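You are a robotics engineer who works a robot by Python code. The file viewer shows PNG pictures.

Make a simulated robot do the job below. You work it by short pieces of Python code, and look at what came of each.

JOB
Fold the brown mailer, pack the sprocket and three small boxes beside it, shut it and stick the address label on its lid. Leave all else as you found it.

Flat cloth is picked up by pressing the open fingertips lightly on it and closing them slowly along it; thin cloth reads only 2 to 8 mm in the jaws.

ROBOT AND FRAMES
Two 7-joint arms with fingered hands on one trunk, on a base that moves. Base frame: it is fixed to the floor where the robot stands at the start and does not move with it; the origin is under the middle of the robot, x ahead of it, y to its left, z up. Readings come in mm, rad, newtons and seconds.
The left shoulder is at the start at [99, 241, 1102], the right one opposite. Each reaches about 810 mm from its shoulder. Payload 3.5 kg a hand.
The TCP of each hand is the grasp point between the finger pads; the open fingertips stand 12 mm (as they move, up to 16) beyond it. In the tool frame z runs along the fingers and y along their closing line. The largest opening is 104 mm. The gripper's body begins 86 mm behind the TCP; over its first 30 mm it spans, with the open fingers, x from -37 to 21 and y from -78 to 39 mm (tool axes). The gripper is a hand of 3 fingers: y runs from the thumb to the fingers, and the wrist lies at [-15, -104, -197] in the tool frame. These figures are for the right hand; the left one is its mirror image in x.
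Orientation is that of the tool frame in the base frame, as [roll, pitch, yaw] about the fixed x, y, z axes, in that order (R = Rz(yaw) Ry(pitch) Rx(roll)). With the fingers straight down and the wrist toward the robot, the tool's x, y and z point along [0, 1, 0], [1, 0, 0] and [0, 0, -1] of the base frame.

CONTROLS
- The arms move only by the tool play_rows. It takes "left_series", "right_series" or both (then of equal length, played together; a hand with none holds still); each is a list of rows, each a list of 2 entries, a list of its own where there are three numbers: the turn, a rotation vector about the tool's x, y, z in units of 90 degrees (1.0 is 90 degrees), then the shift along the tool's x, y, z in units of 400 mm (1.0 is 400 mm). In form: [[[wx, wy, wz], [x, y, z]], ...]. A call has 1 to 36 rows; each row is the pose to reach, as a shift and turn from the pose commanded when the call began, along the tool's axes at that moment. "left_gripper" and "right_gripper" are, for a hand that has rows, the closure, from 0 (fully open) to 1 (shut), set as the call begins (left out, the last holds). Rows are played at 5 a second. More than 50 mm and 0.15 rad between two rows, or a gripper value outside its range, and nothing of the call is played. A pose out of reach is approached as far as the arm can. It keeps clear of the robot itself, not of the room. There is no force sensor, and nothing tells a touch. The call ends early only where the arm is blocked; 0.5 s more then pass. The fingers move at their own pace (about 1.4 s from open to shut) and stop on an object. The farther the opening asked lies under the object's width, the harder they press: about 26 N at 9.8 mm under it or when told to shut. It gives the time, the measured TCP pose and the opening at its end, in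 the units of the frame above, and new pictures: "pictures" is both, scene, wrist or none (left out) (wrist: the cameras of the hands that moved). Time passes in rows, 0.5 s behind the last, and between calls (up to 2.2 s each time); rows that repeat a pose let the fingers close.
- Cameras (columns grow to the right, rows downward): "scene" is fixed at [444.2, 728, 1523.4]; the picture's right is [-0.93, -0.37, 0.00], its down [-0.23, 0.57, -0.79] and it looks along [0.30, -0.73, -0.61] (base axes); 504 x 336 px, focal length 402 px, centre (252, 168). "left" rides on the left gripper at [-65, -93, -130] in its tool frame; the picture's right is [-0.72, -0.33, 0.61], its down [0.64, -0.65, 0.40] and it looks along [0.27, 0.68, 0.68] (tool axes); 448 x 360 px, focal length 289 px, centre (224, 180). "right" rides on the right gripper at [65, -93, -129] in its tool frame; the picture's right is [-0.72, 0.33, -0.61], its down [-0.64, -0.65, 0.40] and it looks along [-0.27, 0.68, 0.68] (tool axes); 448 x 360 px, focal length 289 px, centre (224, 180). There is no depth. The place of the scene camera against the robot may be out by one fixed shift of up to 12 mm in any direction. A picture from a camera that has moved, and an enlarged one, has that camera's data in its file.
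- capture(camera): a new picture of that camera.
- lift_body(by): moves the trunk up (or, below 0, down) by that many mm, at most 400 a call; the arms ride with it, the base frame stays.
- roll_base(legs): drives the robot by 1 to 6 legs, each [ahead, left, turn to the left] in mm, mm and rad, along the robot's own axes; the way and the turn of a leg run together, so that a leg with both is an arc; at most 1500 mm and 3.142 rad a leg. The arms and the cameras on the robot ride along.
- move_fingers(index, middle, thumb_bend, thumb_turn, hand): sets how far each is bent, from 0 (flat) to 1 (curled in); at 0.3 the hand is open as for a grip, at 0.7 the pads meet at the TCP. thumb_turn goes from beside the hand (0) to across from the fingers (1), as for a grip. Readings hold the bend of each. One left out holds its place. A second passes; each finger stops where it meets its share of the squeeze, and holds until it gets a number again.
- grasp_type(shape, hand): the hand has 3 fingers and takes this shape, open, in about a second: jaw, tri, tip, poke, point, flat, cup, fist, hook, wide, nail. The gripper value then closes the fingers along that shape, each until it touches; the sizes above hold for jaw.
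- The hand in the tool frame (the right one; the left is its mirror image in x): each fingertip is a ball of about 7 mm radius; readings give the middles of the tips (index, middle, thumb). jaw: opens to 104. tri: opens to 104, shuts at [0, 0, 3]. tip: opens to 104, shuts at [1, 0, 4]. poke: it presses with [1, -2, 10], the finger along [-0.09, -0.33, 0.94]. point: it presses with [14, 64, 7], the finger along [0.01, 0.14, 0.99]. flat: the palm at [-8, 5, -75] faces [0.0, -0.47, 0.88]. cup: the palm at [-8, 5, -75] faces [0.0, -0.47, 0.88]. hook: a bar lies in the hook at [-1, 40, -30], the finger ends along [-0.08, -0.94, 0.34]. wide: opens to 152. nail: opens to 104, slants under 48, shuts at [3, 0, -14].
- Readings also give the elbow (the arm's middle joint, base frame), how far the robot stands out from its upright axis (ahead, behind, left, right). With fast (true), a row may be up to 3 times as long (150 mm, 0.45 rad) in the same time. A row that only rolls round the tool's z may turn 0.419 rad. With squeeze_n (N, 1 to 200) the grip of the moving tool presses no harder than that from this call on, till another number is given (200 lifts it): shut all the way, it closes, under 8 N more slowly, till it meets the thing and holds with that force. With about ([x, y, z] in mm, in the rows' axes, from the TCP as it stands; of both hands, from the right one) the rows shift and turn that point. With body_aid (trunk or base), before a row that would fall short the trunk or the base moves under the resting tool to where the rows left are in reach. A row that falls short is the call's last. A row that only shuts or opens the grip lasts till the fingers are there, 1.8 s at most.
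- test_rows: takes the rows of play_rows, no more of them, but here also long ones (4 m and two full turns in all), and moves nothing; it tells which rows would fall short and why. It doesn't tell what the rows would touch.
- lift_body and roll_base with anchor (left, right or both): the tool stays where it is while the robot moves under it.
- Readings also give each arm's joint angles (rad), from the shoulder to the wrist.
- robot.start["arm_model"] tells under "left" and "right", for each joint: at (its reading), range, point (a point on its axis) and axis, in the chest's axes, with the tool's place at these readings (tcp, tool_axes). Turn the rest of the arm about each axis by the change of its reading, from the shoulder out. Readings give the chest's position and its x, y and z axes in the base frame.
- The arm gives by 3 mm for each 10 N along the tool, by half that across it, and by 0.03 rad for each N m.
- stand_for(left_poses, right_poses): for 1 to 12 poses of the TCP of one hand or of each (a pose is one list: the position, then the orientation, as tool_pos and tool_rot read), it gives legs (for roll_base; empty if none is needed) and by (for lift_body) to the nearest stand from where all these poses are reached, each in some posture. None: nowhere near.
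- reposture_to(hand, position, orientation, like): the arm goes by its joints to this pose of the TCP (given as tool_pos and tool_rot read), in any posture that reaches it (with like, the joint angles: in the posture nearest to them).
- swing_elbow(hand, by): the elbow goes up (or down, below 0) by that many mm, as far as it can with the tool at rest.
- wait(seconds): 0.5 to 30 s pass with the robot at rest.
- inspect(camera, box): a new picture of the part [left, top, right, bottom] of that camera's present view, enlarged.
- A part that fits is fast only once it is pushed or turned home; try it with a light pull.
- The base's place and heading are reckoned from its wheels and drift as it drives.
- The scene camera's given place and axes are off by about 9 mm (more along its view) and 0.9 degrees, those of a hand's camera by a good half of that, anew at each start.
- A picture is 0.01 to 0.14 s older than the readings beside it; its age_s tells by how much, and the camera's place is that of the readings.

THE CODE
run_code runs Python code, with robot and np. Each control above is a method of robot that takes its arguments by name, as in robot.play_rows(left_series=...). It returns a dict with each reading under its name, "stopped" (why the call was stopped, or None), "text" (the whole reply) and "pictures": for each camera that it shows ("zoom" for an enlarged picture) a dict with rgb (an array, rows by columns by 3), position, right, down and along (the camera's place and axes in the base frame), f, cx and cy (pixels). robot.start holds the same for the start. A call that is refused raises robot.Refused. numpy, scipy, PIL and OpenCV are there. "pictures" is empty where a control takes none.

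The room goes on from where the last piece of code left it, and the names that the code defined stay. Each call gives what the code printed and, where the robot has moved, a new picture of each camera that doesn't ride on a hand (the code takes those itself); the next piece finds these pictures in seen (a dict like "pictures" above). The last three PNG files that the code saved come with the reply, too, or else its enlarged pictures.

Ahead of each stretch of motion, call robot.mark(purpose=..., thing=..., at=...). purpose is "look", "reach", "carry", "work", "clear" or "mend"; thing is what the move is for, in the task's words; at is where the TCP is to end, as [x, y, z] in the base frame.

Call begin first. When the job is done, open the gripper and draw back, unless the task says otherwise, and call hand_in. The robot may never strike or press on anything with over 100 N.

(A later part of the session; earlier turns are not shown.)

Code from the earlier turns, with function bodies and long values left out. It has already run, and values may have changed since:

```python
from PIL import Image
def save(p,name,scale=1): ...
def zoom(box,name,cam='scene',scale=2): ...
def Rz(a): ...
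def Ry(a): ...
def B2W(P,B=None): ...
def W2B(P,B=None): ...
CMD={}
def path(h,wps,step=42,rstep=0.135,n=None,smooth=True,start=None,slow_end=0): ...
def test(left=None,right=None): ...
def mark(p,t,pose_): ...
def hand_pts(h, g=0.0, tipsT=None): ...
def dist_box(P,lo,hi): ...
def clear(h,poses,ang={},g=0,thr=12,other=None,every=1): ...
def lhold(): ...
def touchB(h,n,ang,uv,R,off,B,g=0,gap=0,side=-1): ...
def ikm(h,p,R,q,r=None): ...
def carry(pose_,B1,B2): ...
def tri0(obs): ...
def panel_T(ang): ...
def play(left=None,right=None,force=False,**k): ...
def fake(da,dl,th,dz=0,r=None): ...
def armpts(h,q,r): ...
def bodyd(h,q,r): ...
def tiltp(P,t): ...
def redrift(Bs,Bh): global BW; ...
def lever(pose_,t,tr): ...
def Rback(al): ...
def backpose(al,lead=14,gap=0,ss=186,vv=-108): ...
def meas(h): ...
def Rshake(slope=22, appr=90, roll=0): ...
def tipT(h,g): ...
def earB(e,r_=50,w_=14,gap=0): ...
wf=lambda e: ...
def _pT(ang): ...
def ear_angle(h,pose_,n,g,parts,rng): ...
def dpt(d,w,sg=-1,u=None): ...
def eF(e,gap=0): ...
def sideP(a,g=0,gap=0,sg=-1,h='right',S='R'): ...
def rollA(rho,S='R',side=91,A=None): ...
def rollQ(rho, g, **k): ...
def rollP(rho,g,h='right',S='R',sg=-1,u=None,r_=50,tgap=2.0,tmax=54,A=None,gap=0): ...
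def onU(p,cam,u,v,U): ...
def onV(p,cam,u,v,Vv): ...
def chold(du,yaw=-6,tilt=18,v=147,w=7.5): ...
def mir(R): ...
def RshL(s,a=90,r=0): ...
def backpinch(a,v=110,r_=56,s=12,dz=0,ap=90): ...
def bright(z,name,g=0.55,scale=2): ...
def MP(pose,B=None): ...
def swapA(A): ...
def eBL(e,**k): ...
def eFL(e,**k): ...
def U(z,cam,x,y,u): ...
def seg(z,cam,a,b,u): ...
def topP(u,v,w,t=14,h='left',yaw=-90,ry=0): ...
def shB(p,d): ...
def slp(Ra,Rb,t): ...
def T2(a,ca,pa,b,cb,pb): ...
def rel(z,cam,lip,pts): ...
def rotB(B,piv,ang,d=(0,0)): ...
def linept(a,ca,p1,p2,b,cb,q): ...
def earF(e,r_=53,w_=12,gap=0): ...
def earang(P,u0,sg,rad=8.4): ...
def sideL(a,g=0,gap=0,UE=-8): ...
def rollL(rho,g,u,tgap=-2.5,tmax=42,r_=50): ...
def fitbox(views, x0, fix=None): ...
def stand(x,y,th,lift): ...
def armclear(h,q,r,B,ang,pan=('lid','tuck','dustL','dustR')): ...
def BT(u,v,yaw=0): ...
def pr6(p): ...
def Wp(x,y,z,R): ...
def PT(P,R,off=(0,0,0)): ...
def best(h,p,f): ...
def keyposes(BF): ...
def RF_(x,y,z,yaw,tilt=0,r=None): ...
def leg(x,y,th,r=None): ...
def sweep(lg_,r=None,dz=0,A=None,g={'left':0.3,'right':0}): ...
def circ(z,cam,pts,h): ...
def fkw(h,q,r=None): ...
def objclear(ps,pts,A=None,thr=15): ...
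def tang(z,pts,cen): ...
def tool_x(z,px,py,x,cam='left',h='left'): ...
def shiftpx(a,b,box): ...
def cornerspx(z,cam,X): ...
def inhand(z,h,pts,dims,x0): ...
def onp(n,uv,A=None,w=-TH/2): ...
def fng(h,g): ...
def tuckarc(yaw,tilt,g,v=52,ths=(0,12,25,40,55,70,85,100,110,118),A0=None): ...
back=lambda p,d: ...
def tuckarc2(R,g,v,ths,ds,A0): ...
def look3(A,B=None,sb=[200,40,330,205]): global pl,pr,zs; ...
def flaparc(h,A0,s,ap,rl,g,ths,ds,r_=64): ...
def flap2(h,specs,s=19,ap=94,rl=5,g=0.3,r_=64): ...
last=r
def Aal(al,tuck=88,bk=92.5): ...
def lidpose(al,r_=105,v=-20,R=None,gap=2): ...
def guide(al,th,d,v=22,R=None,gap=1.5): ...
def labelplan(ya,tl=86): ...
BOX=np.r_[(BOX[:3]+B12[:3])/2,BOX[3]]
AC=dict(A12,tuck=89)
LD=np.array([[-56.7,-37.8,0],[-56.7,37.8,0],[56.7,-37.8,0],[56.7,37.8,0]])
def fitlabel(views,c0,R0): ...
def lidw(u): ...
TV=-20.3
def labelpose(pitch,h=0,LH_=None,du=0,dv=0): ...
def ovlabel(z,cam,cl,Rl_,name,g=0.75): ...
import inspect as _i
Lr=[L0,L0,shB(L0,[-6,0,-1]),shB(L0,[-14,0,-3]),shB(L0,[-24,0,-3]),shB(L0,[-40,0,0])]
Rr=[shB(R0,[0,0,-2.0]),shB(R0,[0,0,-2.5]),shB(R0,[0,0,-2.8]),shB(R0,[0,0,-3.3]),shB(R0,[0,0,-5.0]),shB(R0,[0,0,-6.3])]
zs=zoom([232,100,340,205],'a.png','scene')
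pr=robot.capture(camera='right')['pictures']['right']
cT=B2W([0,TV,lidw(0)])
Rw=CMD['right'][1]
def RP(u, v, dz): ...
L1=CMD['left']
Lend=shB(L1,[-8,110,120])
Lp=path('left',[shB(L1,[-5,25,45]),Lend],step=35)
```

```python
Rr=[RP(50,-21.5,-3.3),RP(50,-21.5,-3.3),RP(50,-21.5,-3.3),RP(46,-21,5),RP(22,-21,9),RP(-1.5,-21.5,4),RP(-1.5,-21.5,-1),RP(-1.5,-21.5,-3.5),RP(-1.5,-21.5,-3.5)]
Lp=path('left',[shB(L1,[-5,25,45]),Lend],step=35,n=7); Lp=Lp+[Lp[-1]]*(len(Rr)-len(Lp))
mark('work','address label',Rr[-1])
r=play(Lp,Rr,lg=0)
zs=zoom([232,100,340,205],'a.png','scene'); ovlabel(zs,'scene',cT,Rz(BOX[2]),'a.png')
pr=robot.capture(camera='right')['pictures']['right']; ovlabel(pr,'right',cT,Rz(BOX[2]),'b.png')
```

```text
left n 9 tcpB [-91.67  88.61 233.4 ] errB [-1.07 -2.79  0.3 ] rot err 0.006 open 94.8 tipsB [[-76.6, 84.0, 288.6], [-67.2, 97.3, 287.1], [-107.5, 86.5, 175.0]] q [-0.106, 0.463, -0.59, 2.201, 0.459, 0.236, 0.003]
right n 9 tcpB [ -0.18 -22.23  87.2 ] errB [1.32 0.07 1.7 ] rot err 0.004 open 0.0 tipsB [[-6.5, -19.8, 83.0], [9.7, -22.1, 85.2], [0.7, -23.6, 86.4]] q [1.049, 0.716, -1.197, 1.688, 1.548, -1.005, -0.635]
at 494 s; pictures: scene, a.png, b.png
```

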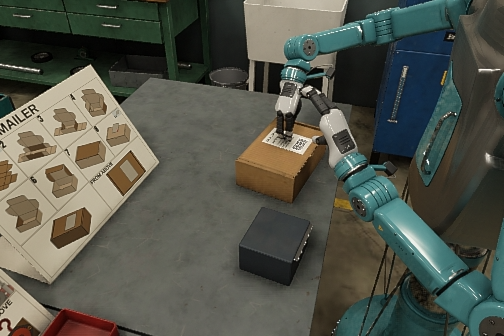

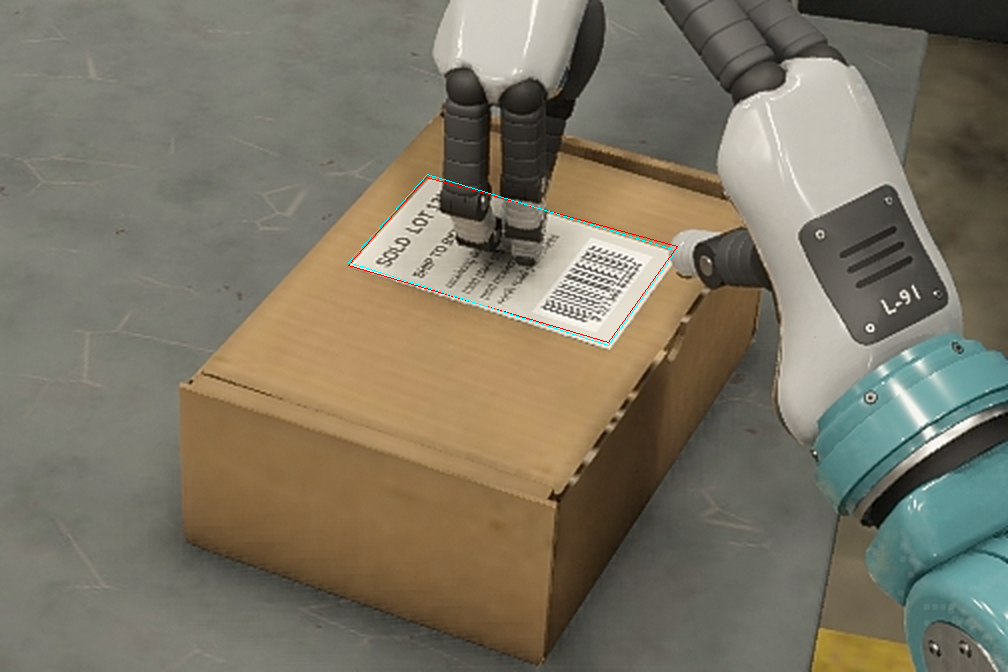

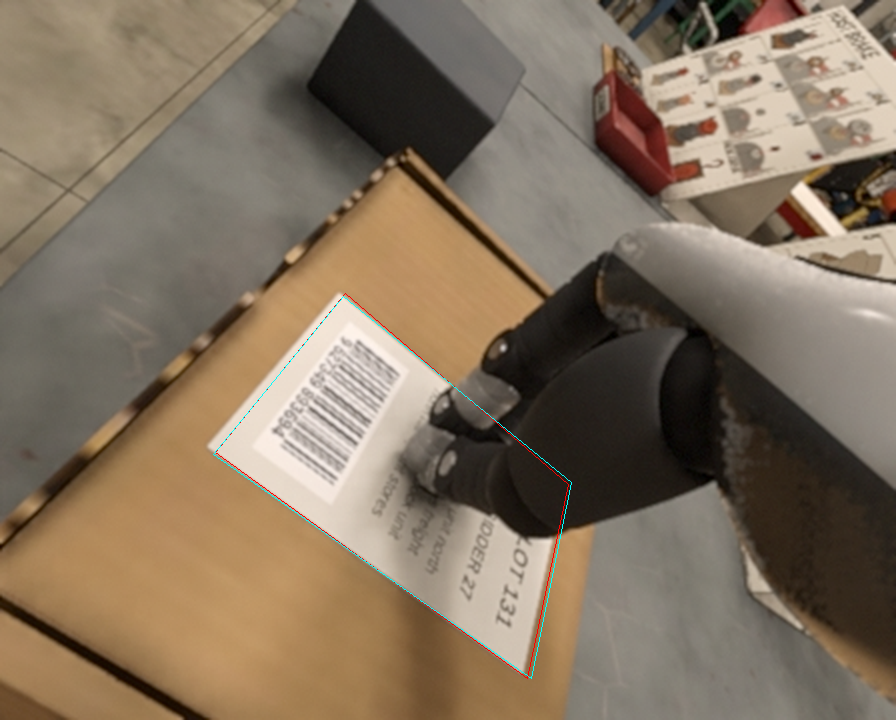

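```python
pts=[(-1.5,-21.5),(-40,2),(-40,-46),(37,-46),(37,2)]
Rr=[]
for a,b in zip(pts[:-1],pts[1:]):
    a=np.array(a,float); b=np.array(b,float)
    Rr.append(RP(*(a+(b-a)*0.04),5))
    Rr.append(RP(*(a+(b-a)*0.5),10))
    Rr.append(RP(*b,5))
    d=-4.5 if b[0]<0 else -3.6
    Rr+= [RP(*b,-1.5),RP(*b,d),RP(*b,d),RP(*b,d)]
clear('right',Rr,AC,1,thr=0,other=([CMD['left']],0),every=100)
for p in Rr:
    P,rr,nm=hand_pts('right',1); P2,r2,_=hand_pts('left',0)
    A_=p[0]+P@p[1].T; B_=CMD['left'][0]+P2@CMD['left'][1].T
    print(int(((np.linalg.norm(A_[:,None]-B_[None],axis=-1)-r2).min(1)-rr).min()),end=' ')
print(len(Rr)); test(None,Rr);
```

```text
r 27 ['lid/m -1']
106 86 64 65 65 65 65 66 83 104 104 105 105 105 106 126 153 154 154 154 154 152 139 128 128 128 128 128 28
TEST 0 28 every row is in reach
right fingertips at the last pose, as now bent (base frame): [[714.0, -102.0, 936.0], [730.0, -106.0, 937.0], [721.0, -106.0, 938.0]]
at 496 s; pictures: scene
```

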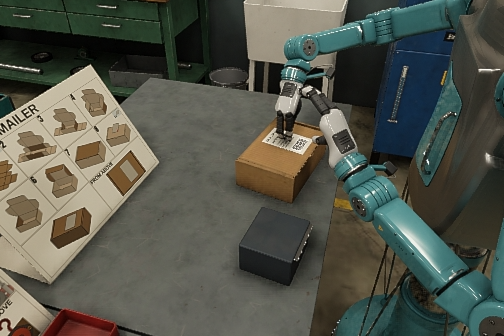

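```python
Rr=[]
for a,b in zip(pts[:-1],pts[1:]):
    a=np.array(a,float); b=np.array(b,float)
    Rr+=[RP(*(a+(b-a)*0.02),7),RP(*(a+(b-a)*0.5),13),RP(*b,8)]
    d=-4.5 if b[0]<0 else -3.6
    Rr+= [RP(*b,0),RP(*b,d),RP(*b,d),RP(*b,d)]
Rr=Rr[:-2]
mark('work','address label',Rr[-1])
r=play(None,Rr)
zs=zoom([232,100,340,205],'a.png','scene'); ovlabel(zs,'scene',cT,Rz(BOX[2]),'a.png')
pr=robot.capture(camera='right')['pictures']['right']; ovlabel(pr,'right',cT,Rz(BOX[2]),'b.png')
```

```text
right n 26 tcpB [38.84  2.08 87.9 ] errB [1.84 0.88 1.36] rot err 0.002 open 0.0 tipsB [[32.5, 4.5, 83.7], [48.4, 2.6, 85.3], [39.7, 0.7, 87.1]] q [1.119, 0.583, -1.213, 1.464, 1.602, -1.033, -0.73]
at 503 s; pictures: scene, a.png, b.png
```

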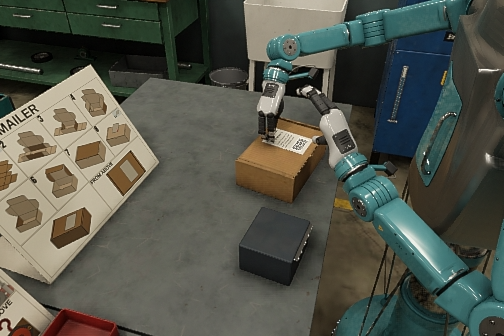

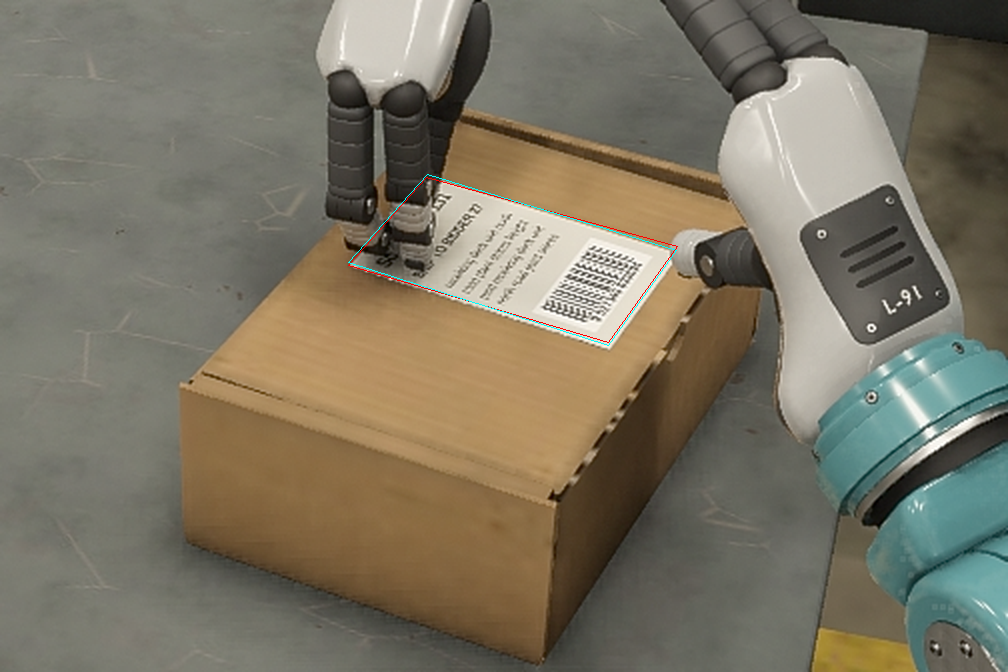

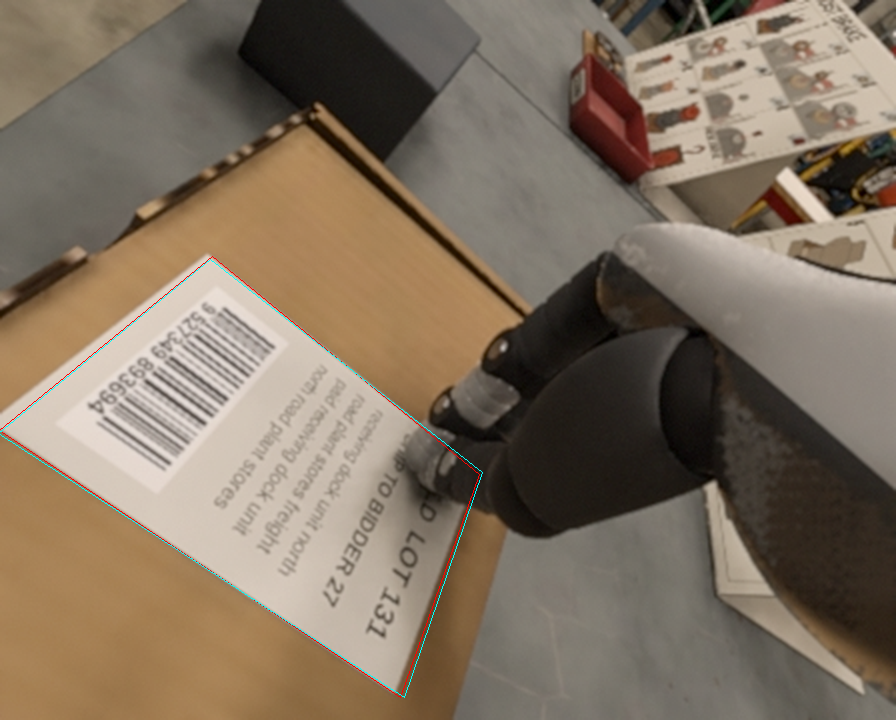

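```python
zA=zoom([260,120,320,160],'a.png','scene')
Rr=[RP(38,2,-1.8),RP(41,2,-1.8),RP(45,2,-1.8)]
mark('work','address label',Rr[-1])
r=play(None,Rr)
zB=zoom([260,120,320,160],'b.png','scene')
import cv2
def shift(a,b,box):
    x0,y0,x1,y1=box
    A_=cv2.cvtColor(a['rgb'],cv2.COLOR_RGB2GRAY).astype(np.float32)[y0:y1,x0:x1]; B_=cv2.cvtColor(b['rgb'],cv2.COLOR_RGB2GRAY).astype(np.float32)[y0:y1,x0:x1]
    M=np.eye(2,3,dtype=np.float32); cv2.findTransformECC(A_,B_,M,cv2.MOTION_TRANSLATION); return M[:,2]
print(zA['rgb'].shape, zA['f'])
```

```text
right n 3 tcpB [47.65  0.47 88.7 ] errB [ 2.65 -0.73  0.12] rot err 0.006 open 0.0 tipsB [[41.3, 2.9, 84.6], [57.3, 1.0, 86.0], [48.5, -0.9, 87.9]] q [1.127, 0.567, -1.204, 1.422, 1.616, -1.047, -0.756]
(336, 504, 3) 3373.5
at 508 s; pictures: scene, a.png, b.png
```

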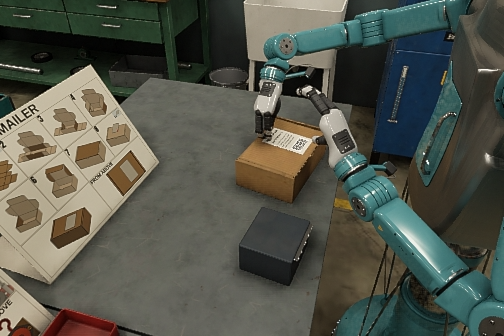

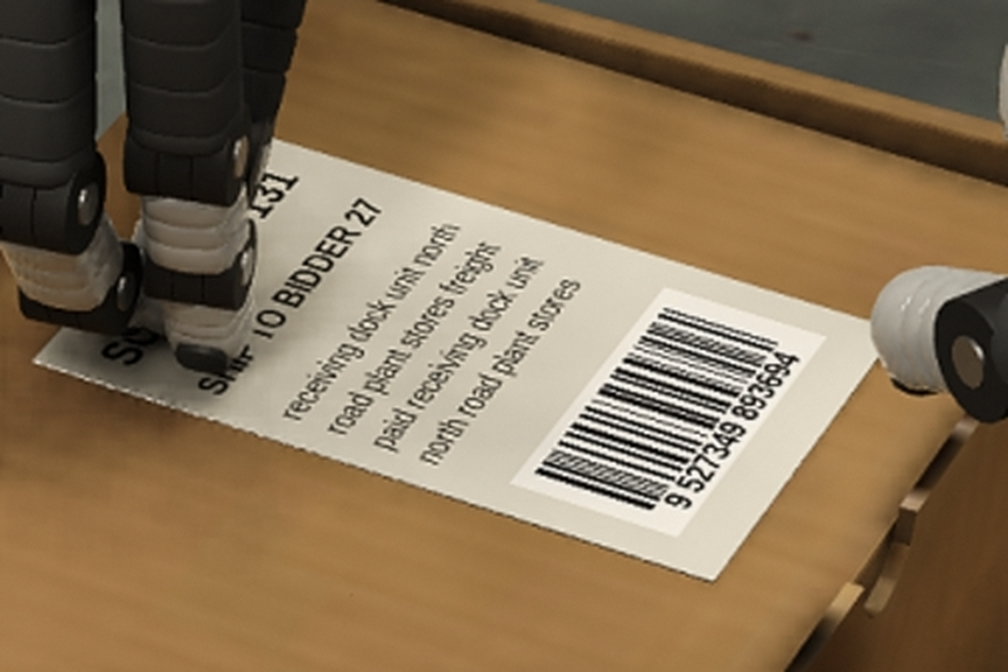

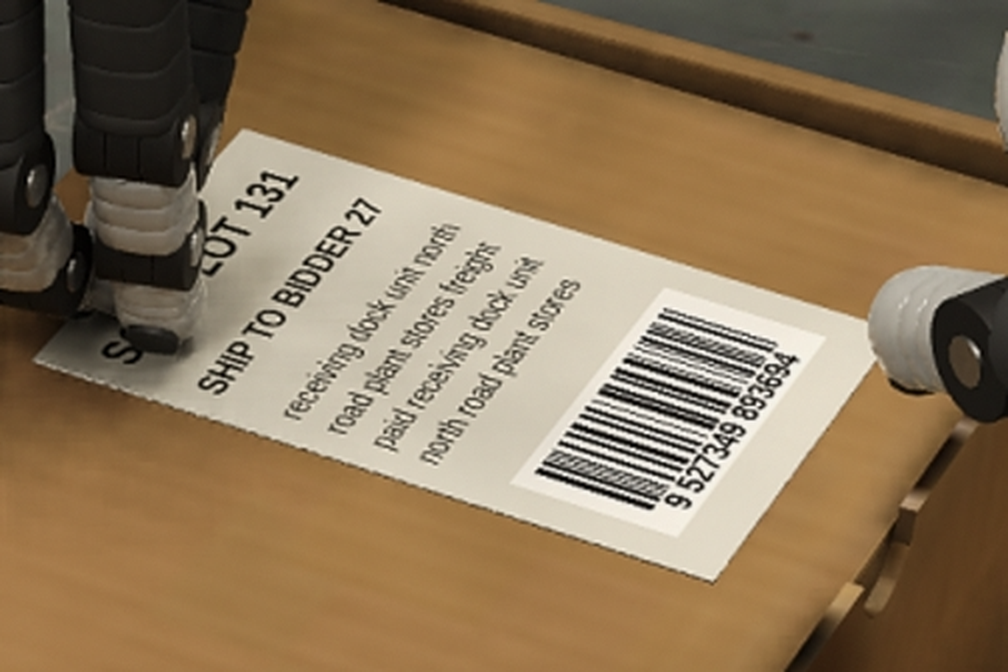

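```python
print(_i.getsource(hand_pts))
for g in (1,0.87,0.7,0.6,0.55,0.5,0):
    P,rr,nm=hand_pts('right',g)
    nm=np.array(nm)
    print(g,[(k,np.round(P[nm==k][(P[nm==k][:,2]+rr[nm==k]).argmax()],1).tolist()) for k in ('i','m','t')])
print(Rz(-BOX[2])@Rw)
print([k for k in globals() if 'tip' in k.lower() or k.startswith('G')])
```

```text
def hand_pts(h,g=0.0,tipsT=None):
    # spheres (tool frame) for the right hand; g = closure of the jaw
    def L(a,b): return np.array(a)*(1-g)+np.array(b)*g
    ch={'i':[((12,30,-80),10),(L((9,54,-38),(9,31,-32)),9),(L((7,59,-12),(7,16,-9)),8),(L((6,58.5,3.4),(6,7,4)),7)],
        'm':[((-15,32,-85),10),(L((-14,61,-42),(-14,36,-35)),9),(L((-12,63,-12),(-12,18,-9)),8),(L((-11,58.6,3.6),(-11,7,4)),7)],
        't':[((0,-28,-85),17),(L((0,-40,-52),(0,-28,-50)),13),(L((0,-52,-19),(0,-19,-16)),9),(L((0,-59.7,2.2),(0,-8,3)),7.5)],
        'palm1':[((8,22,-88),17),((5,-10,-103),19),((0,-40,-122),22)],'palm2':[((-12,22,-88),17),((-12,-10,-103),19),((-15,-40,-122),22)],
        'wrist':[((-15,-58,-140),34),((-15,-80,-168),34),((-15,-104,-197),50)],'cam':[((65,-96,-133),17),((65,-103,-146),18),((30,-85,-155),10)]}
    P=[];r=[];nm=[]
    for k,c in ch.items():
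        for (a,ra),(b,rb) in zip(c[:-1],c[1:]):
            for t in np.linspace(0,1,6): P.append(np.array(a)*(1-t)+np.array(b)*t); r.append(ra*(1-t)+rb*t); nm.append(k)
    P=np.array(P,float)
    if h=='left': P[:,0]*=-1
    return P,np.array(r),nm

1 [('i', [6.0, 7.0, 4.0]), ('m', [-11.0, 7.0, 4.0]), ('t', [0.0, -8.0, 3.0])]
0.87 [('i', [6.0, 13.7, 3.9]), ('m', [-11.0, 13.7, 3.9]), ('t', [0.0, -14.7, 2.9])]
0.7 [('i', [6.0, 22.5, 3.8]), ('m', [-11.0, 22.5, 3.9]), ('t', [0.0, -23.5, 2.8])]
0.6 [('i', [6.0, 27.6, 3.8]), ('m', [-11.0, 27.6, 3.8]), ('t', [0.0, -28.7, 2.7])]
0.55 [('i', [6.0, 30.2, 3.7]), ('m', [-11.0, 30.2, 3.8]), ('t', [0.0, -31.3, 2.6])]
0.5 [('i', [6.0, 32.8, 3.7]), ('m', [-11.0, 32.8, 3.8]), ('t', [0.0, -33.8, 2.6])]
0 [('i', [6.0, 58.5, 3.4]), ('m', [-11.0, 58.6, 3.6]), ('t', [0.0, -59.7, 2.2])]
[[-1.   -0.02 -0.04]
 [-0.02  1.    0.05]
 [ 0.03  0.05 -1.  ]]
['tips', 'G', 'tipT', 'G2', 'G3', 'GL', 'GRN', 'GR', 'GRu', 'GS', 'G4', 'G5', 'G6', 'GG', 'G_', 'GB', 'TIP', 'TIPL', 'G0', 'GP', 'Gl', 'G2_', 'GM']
at 508 s; pictures: none, as the robot has not moved
```

```python
Rflat=np.array([[-1,0,0],[0,1,0],[0,0,-1.]])
Rfl=Rz(BOX[2])@Ry(-1.6)@Rflat
print(Ry(-1.6))
up=(B2W([42,0,lidw(42)+27]),Rw)
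mid=(B2W([-4,-21,lidw(0)+25]),Rfl)
Rr=[up]+path('right',[mid],start=up,step=25)
mark('work','address label',Rr[-1])
r=play(None,Rr,rg=0.62)
print(r['right_fingertips'])
zs=zoom([232,100,340,205],'a.png','scene'); ovlabel(zs,'scene',cT,Rz(BOX[2]),'a.png')
```

```text
[[ 1.   -0.   -0.03]
 [ 0.    1.   -0.  ]
 [ 0.03  0.    1.  ]]
right n 4 tcpB [ -4.67 -19.68 100.7 ] errB [-0.67  1.32  0.46] rot err 0.003 open 36.3 tipsB [[-10.6, 6.9, 96.2], [6.7, 6.6, 98.5], [-4.7, -46.4, 97.8]] q [1.101, 0.733, -1.237, 1.791, 1.429, -1.009, -0.489]
[[6.1, 26.6, 4.3], [-11.3, 26.3, 2.5], [0.1, -26.7, 3.0]]
at 510 s; pictures: scene, a.png
```

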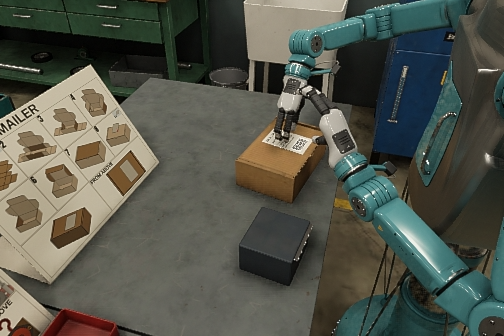

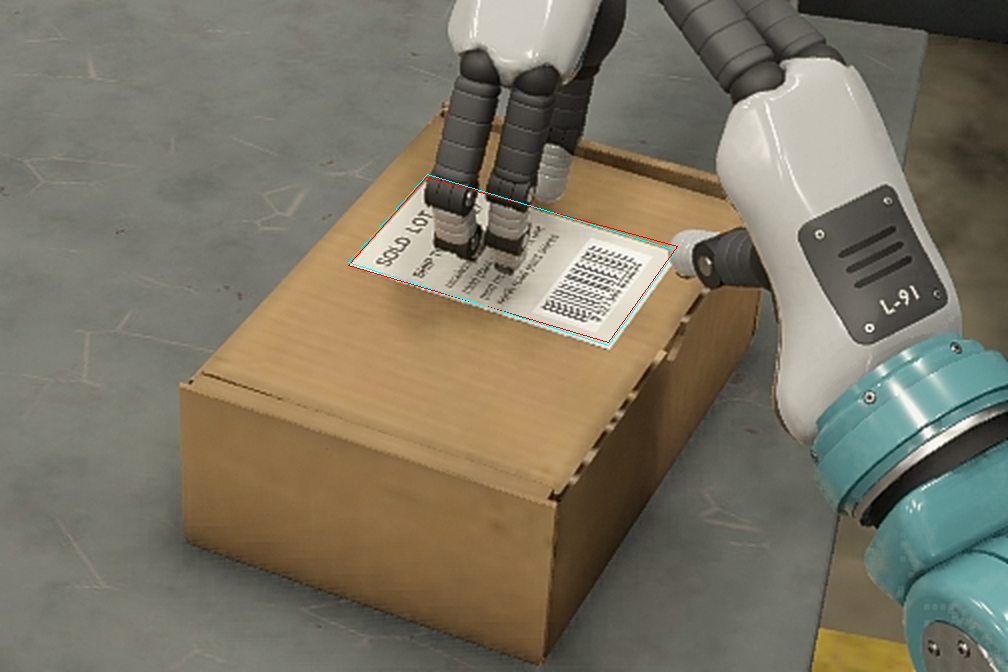

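```python
M0=CMD['right']
zA=zoom([232,100,340,205],'a.png','scene')
Rr=[shB(M0,[0,0,d]) for d in (-10,-15,-18.8,-18.8,-18.8,-18.8,-17)]+[shB(M0,[x,0,-16.6+0.03*x]) for x in (2.5,5,7)]
mark('work','address label',Rr[-1])
r=play(None,Rr)
zB=zoom([232,100,340,205],'b.png','scene')
print('label',shift(zA,zB,(268,128,315,165)),'box',shift(zA,zB,(80,170,300,330)))
zC=zoom([260,120,320,160],'c.png','scene')
```

```text
right n 10 tcpB [  2.65 -18.52  88.1 ] errB [-0.35  2.48  4.25] rot err 0.004 open 34.5 tipsB [[-3.9, 4.4, 84.1], [14.0, 6.0, 85.9], [2.3, -38.5, 85.5]] q [1.08, 0.712, -1.236, 1.733, 1.438, -0.99, -0.543]
label [-0.12  0.08] box [-0.07  0.1 ]
at 516 s; pictures: scene, a.png, b.png, c.png
```

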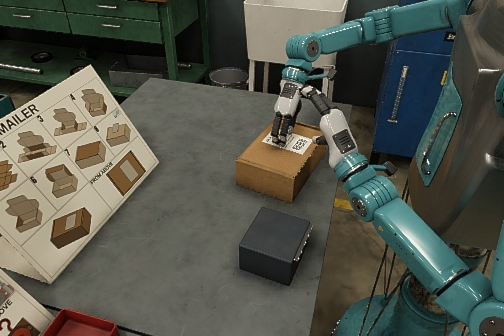

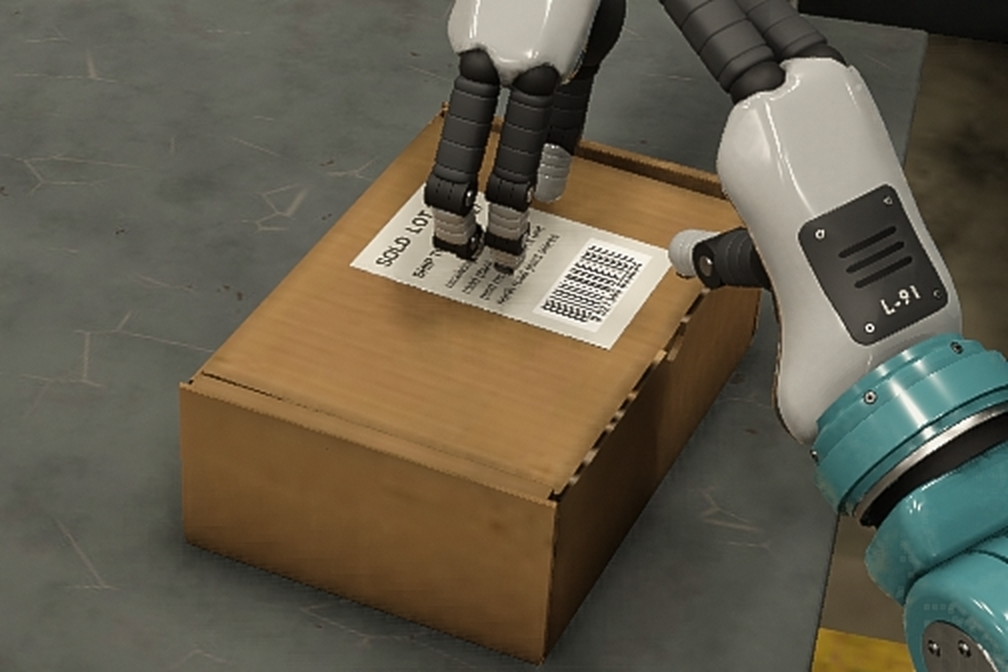

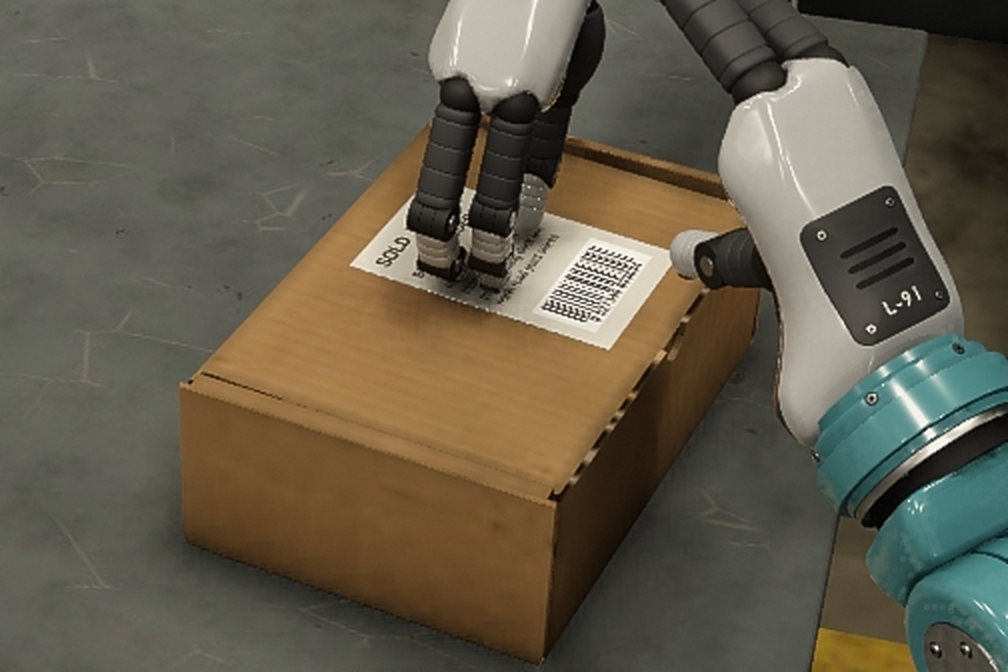

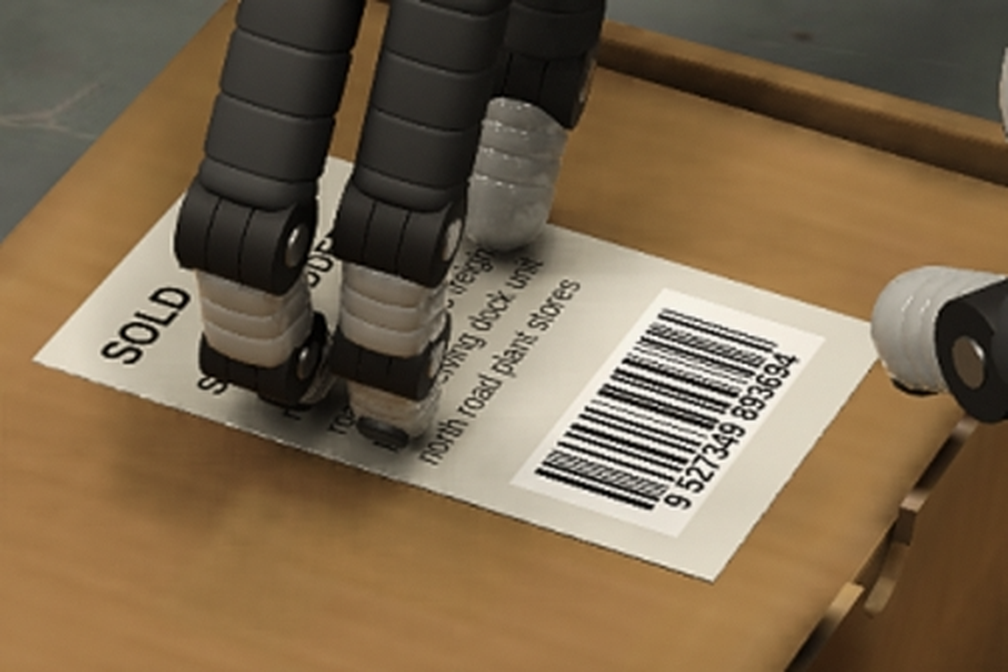

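```python
M1=CMD['right']
a=shB(M1,[0,0,14])
end=shB(M1,[-50,-130,150])
Rr=[a]+path('right',[shB(M1,[-5,-15,60]),end],start=a,step=38)
test(None,Rr)
mark('clear','address label',Rr[-1])
r=play(None,Rr,rg=0)
zs=zoom([232,100,340,205],'a.png','scene')
pr=robot.capture(camera='right')['pictures']['right']; save(pr,'b.png',2)
pl=robot.capture(camera='left')['pictures']['left']; save(pl,'c.png',2)
```

```text
TEST 0 7 every row is in reach
right fingertips at the last pose, as now bent (base frame): [[617.0, -221.0, 1082.0], [634.0, -222.0, 1083.0], [618.0, -276.0, 1084.0]]
right n 7 tcpB [ -48.45 -150.43  234.1 ] errB [-1.45  0.57  0.25] rot err 0.001 open 104.0 tipsB [[-54.3, -92.7, 230.6], [-37.4, -91.5, 230.4], [-49.0, -209.2, 232.6]] q [1.208, 1.213, -1.009, 2.124, 1.826, -1.201, -0.567]
at 522 s; pictures: scene, a.png, b.png, c.png
```

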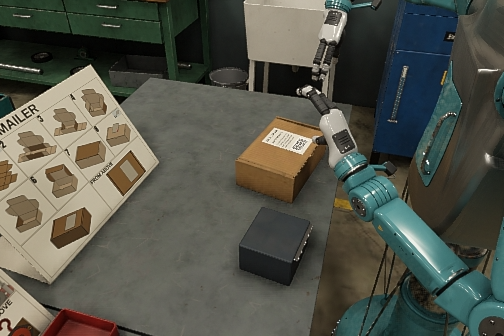

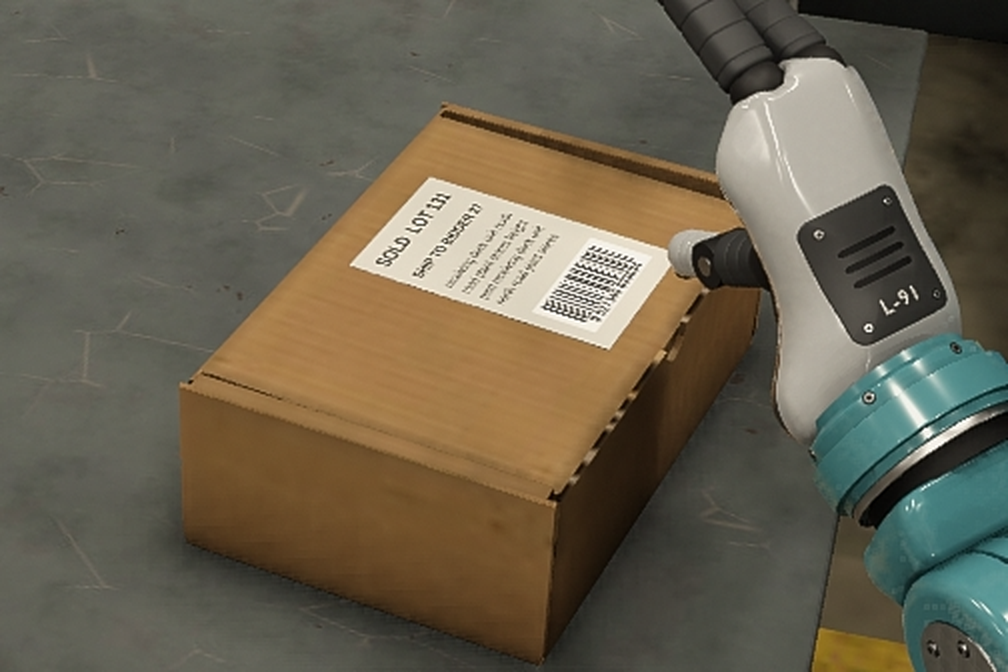

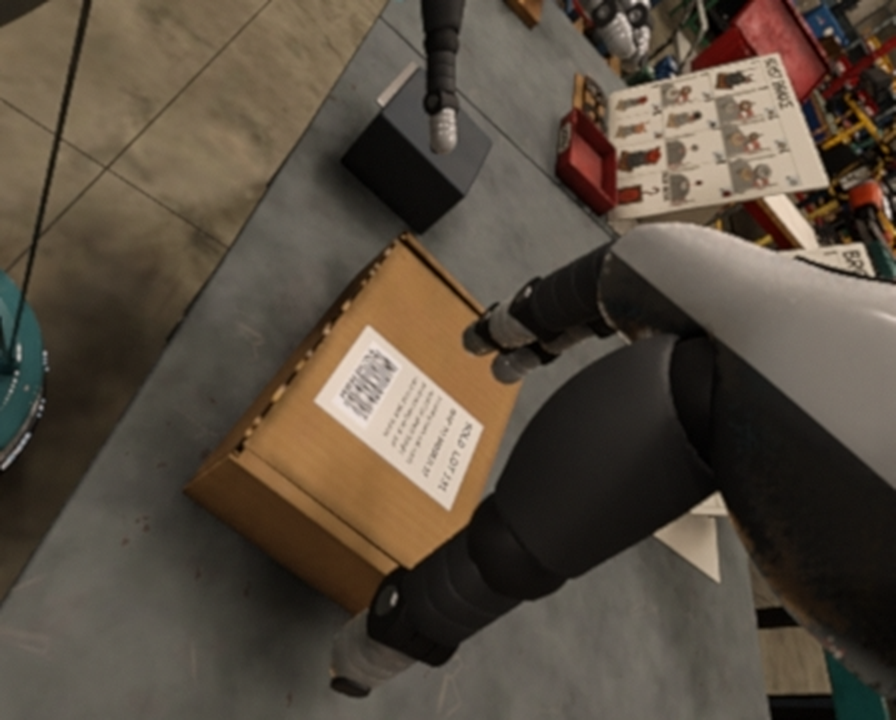

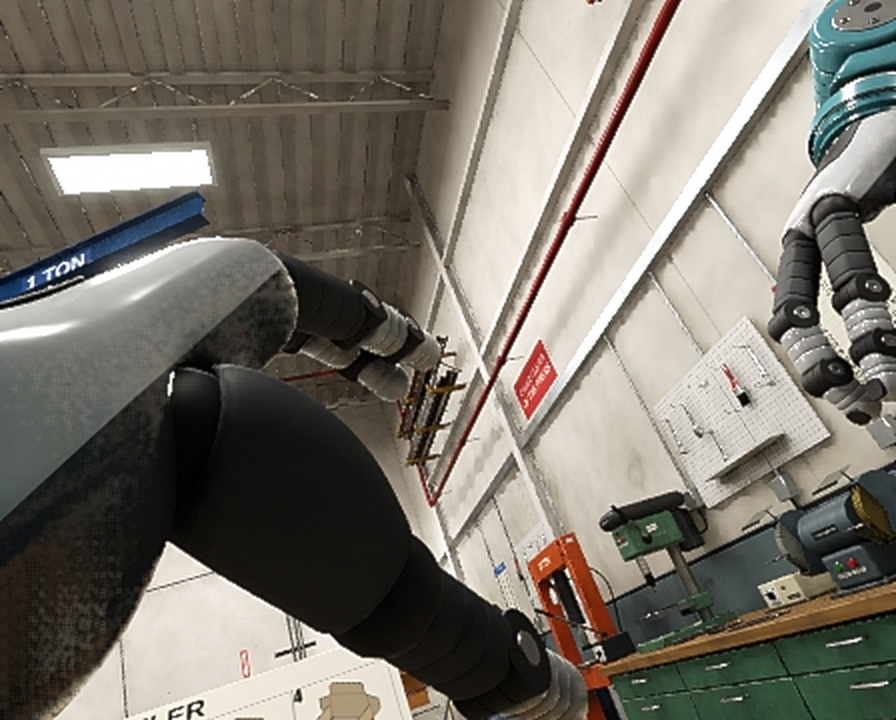

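```python
s0=robot.start['pictures']['scene']['rgb']; s1=robot.capture(camera='scene')['pictures']['scene']['rgb']
Image.fromarray(np.vstack([s0,s1])).resize((1008,1344),Image.LANCZOS).save('a.png')
print('dispenser',shift({'rgb':s0},{'rgb':s1},(235,205,300,288)),'sheet',shift({'rgb':s0},{'rgb':s1},(0,70,140,280)),'bin',shift({'rgb':s0},{'rgb':s1},(0,290,125,336)))
print(last['left_opening'],last['right_opening'])
```

```text
dispenser [2.75 0.57] sheet [-0.78  0.28] bin [ 0.01 -0.  ]
94.7 104.0
at 524 s; pictures: a.png
```

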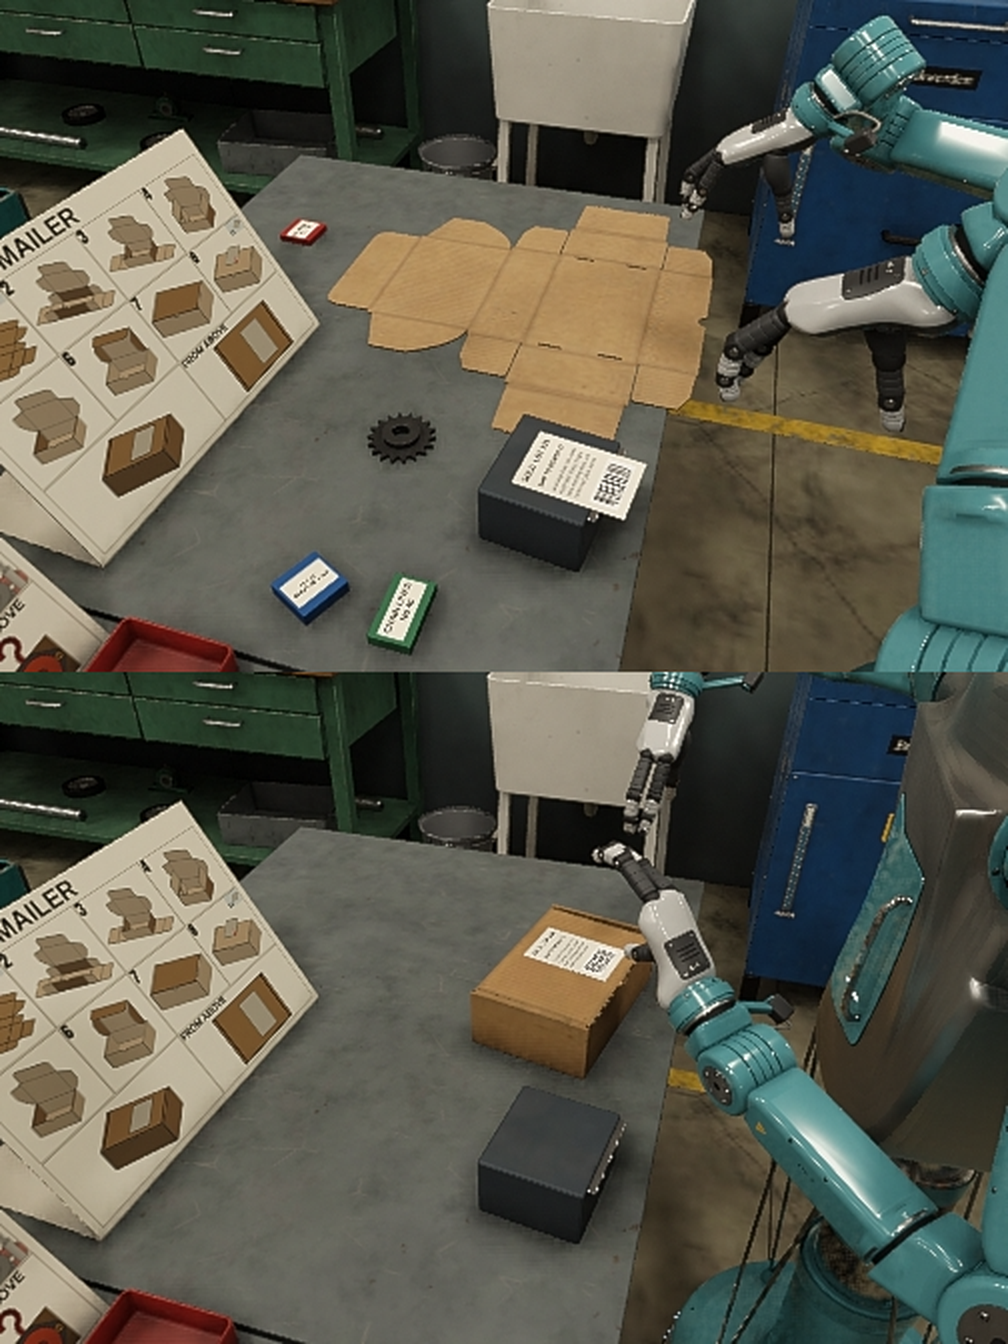

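```python
A0={'rgb':s0}; A1={'rgb':s1}
for nm_,b in (('sheet top',(60,62,125,120)),('sheet right',(100,140,165,200)),('sheet bottom',(20,210,100,288)),('cabinet',(20,0,170,50)),('sink',(240,0,300,70)),('disp left',(232,240,262,280)),('disp bottom',(262,268,300,290))):
    print(nm_,shift(A0,A1,b))
d=np.abs(s0.astype(int)-s1.astype(int)).sum(2); Image.fromarray(np.clip(d*2,0,255).astype('uint8')).resize((1008,672)).save('a.png')
print(last['left_fingertips'])
```

```text
sheet top [-0.72  0.19]
sheet right [-0.64  0.32]
sheet bottom [-0.83  0.45]
cabinet [-0.04 -0.01]
sink [-0.03  0.01]
disp left [ 0.32 -0.03]
disp bottom [-0.94 -0.08]
[[-5.5, 57.0, 3.4], [10.7, 58.6, 3.2], [0.3, -60.5, 0.6]]
at 524 s; pictures: a.png
```

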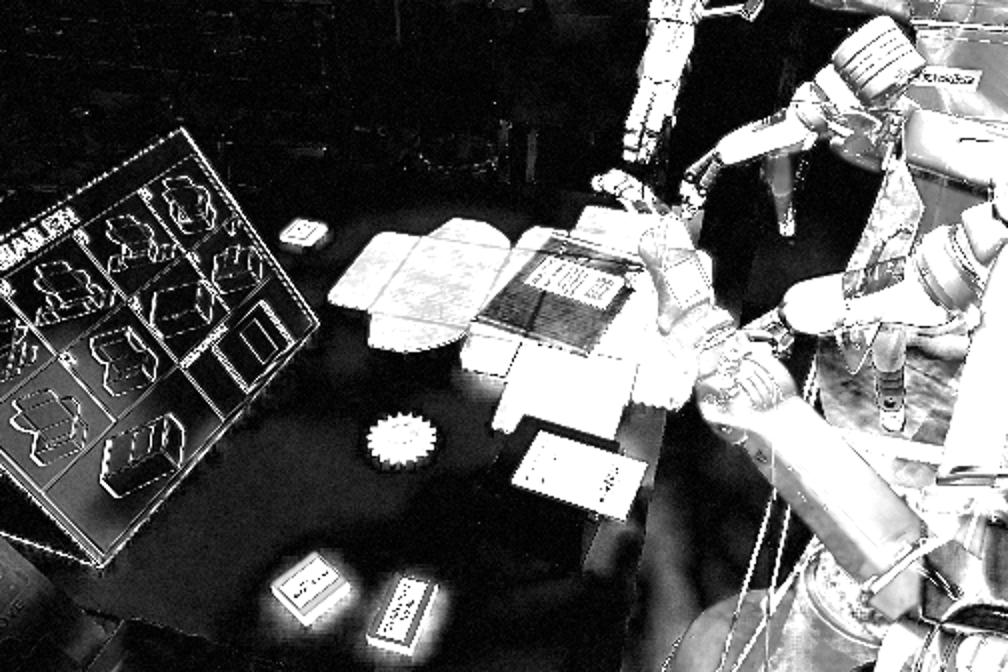

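Request:
hand_in()

```text
Handed in.
```

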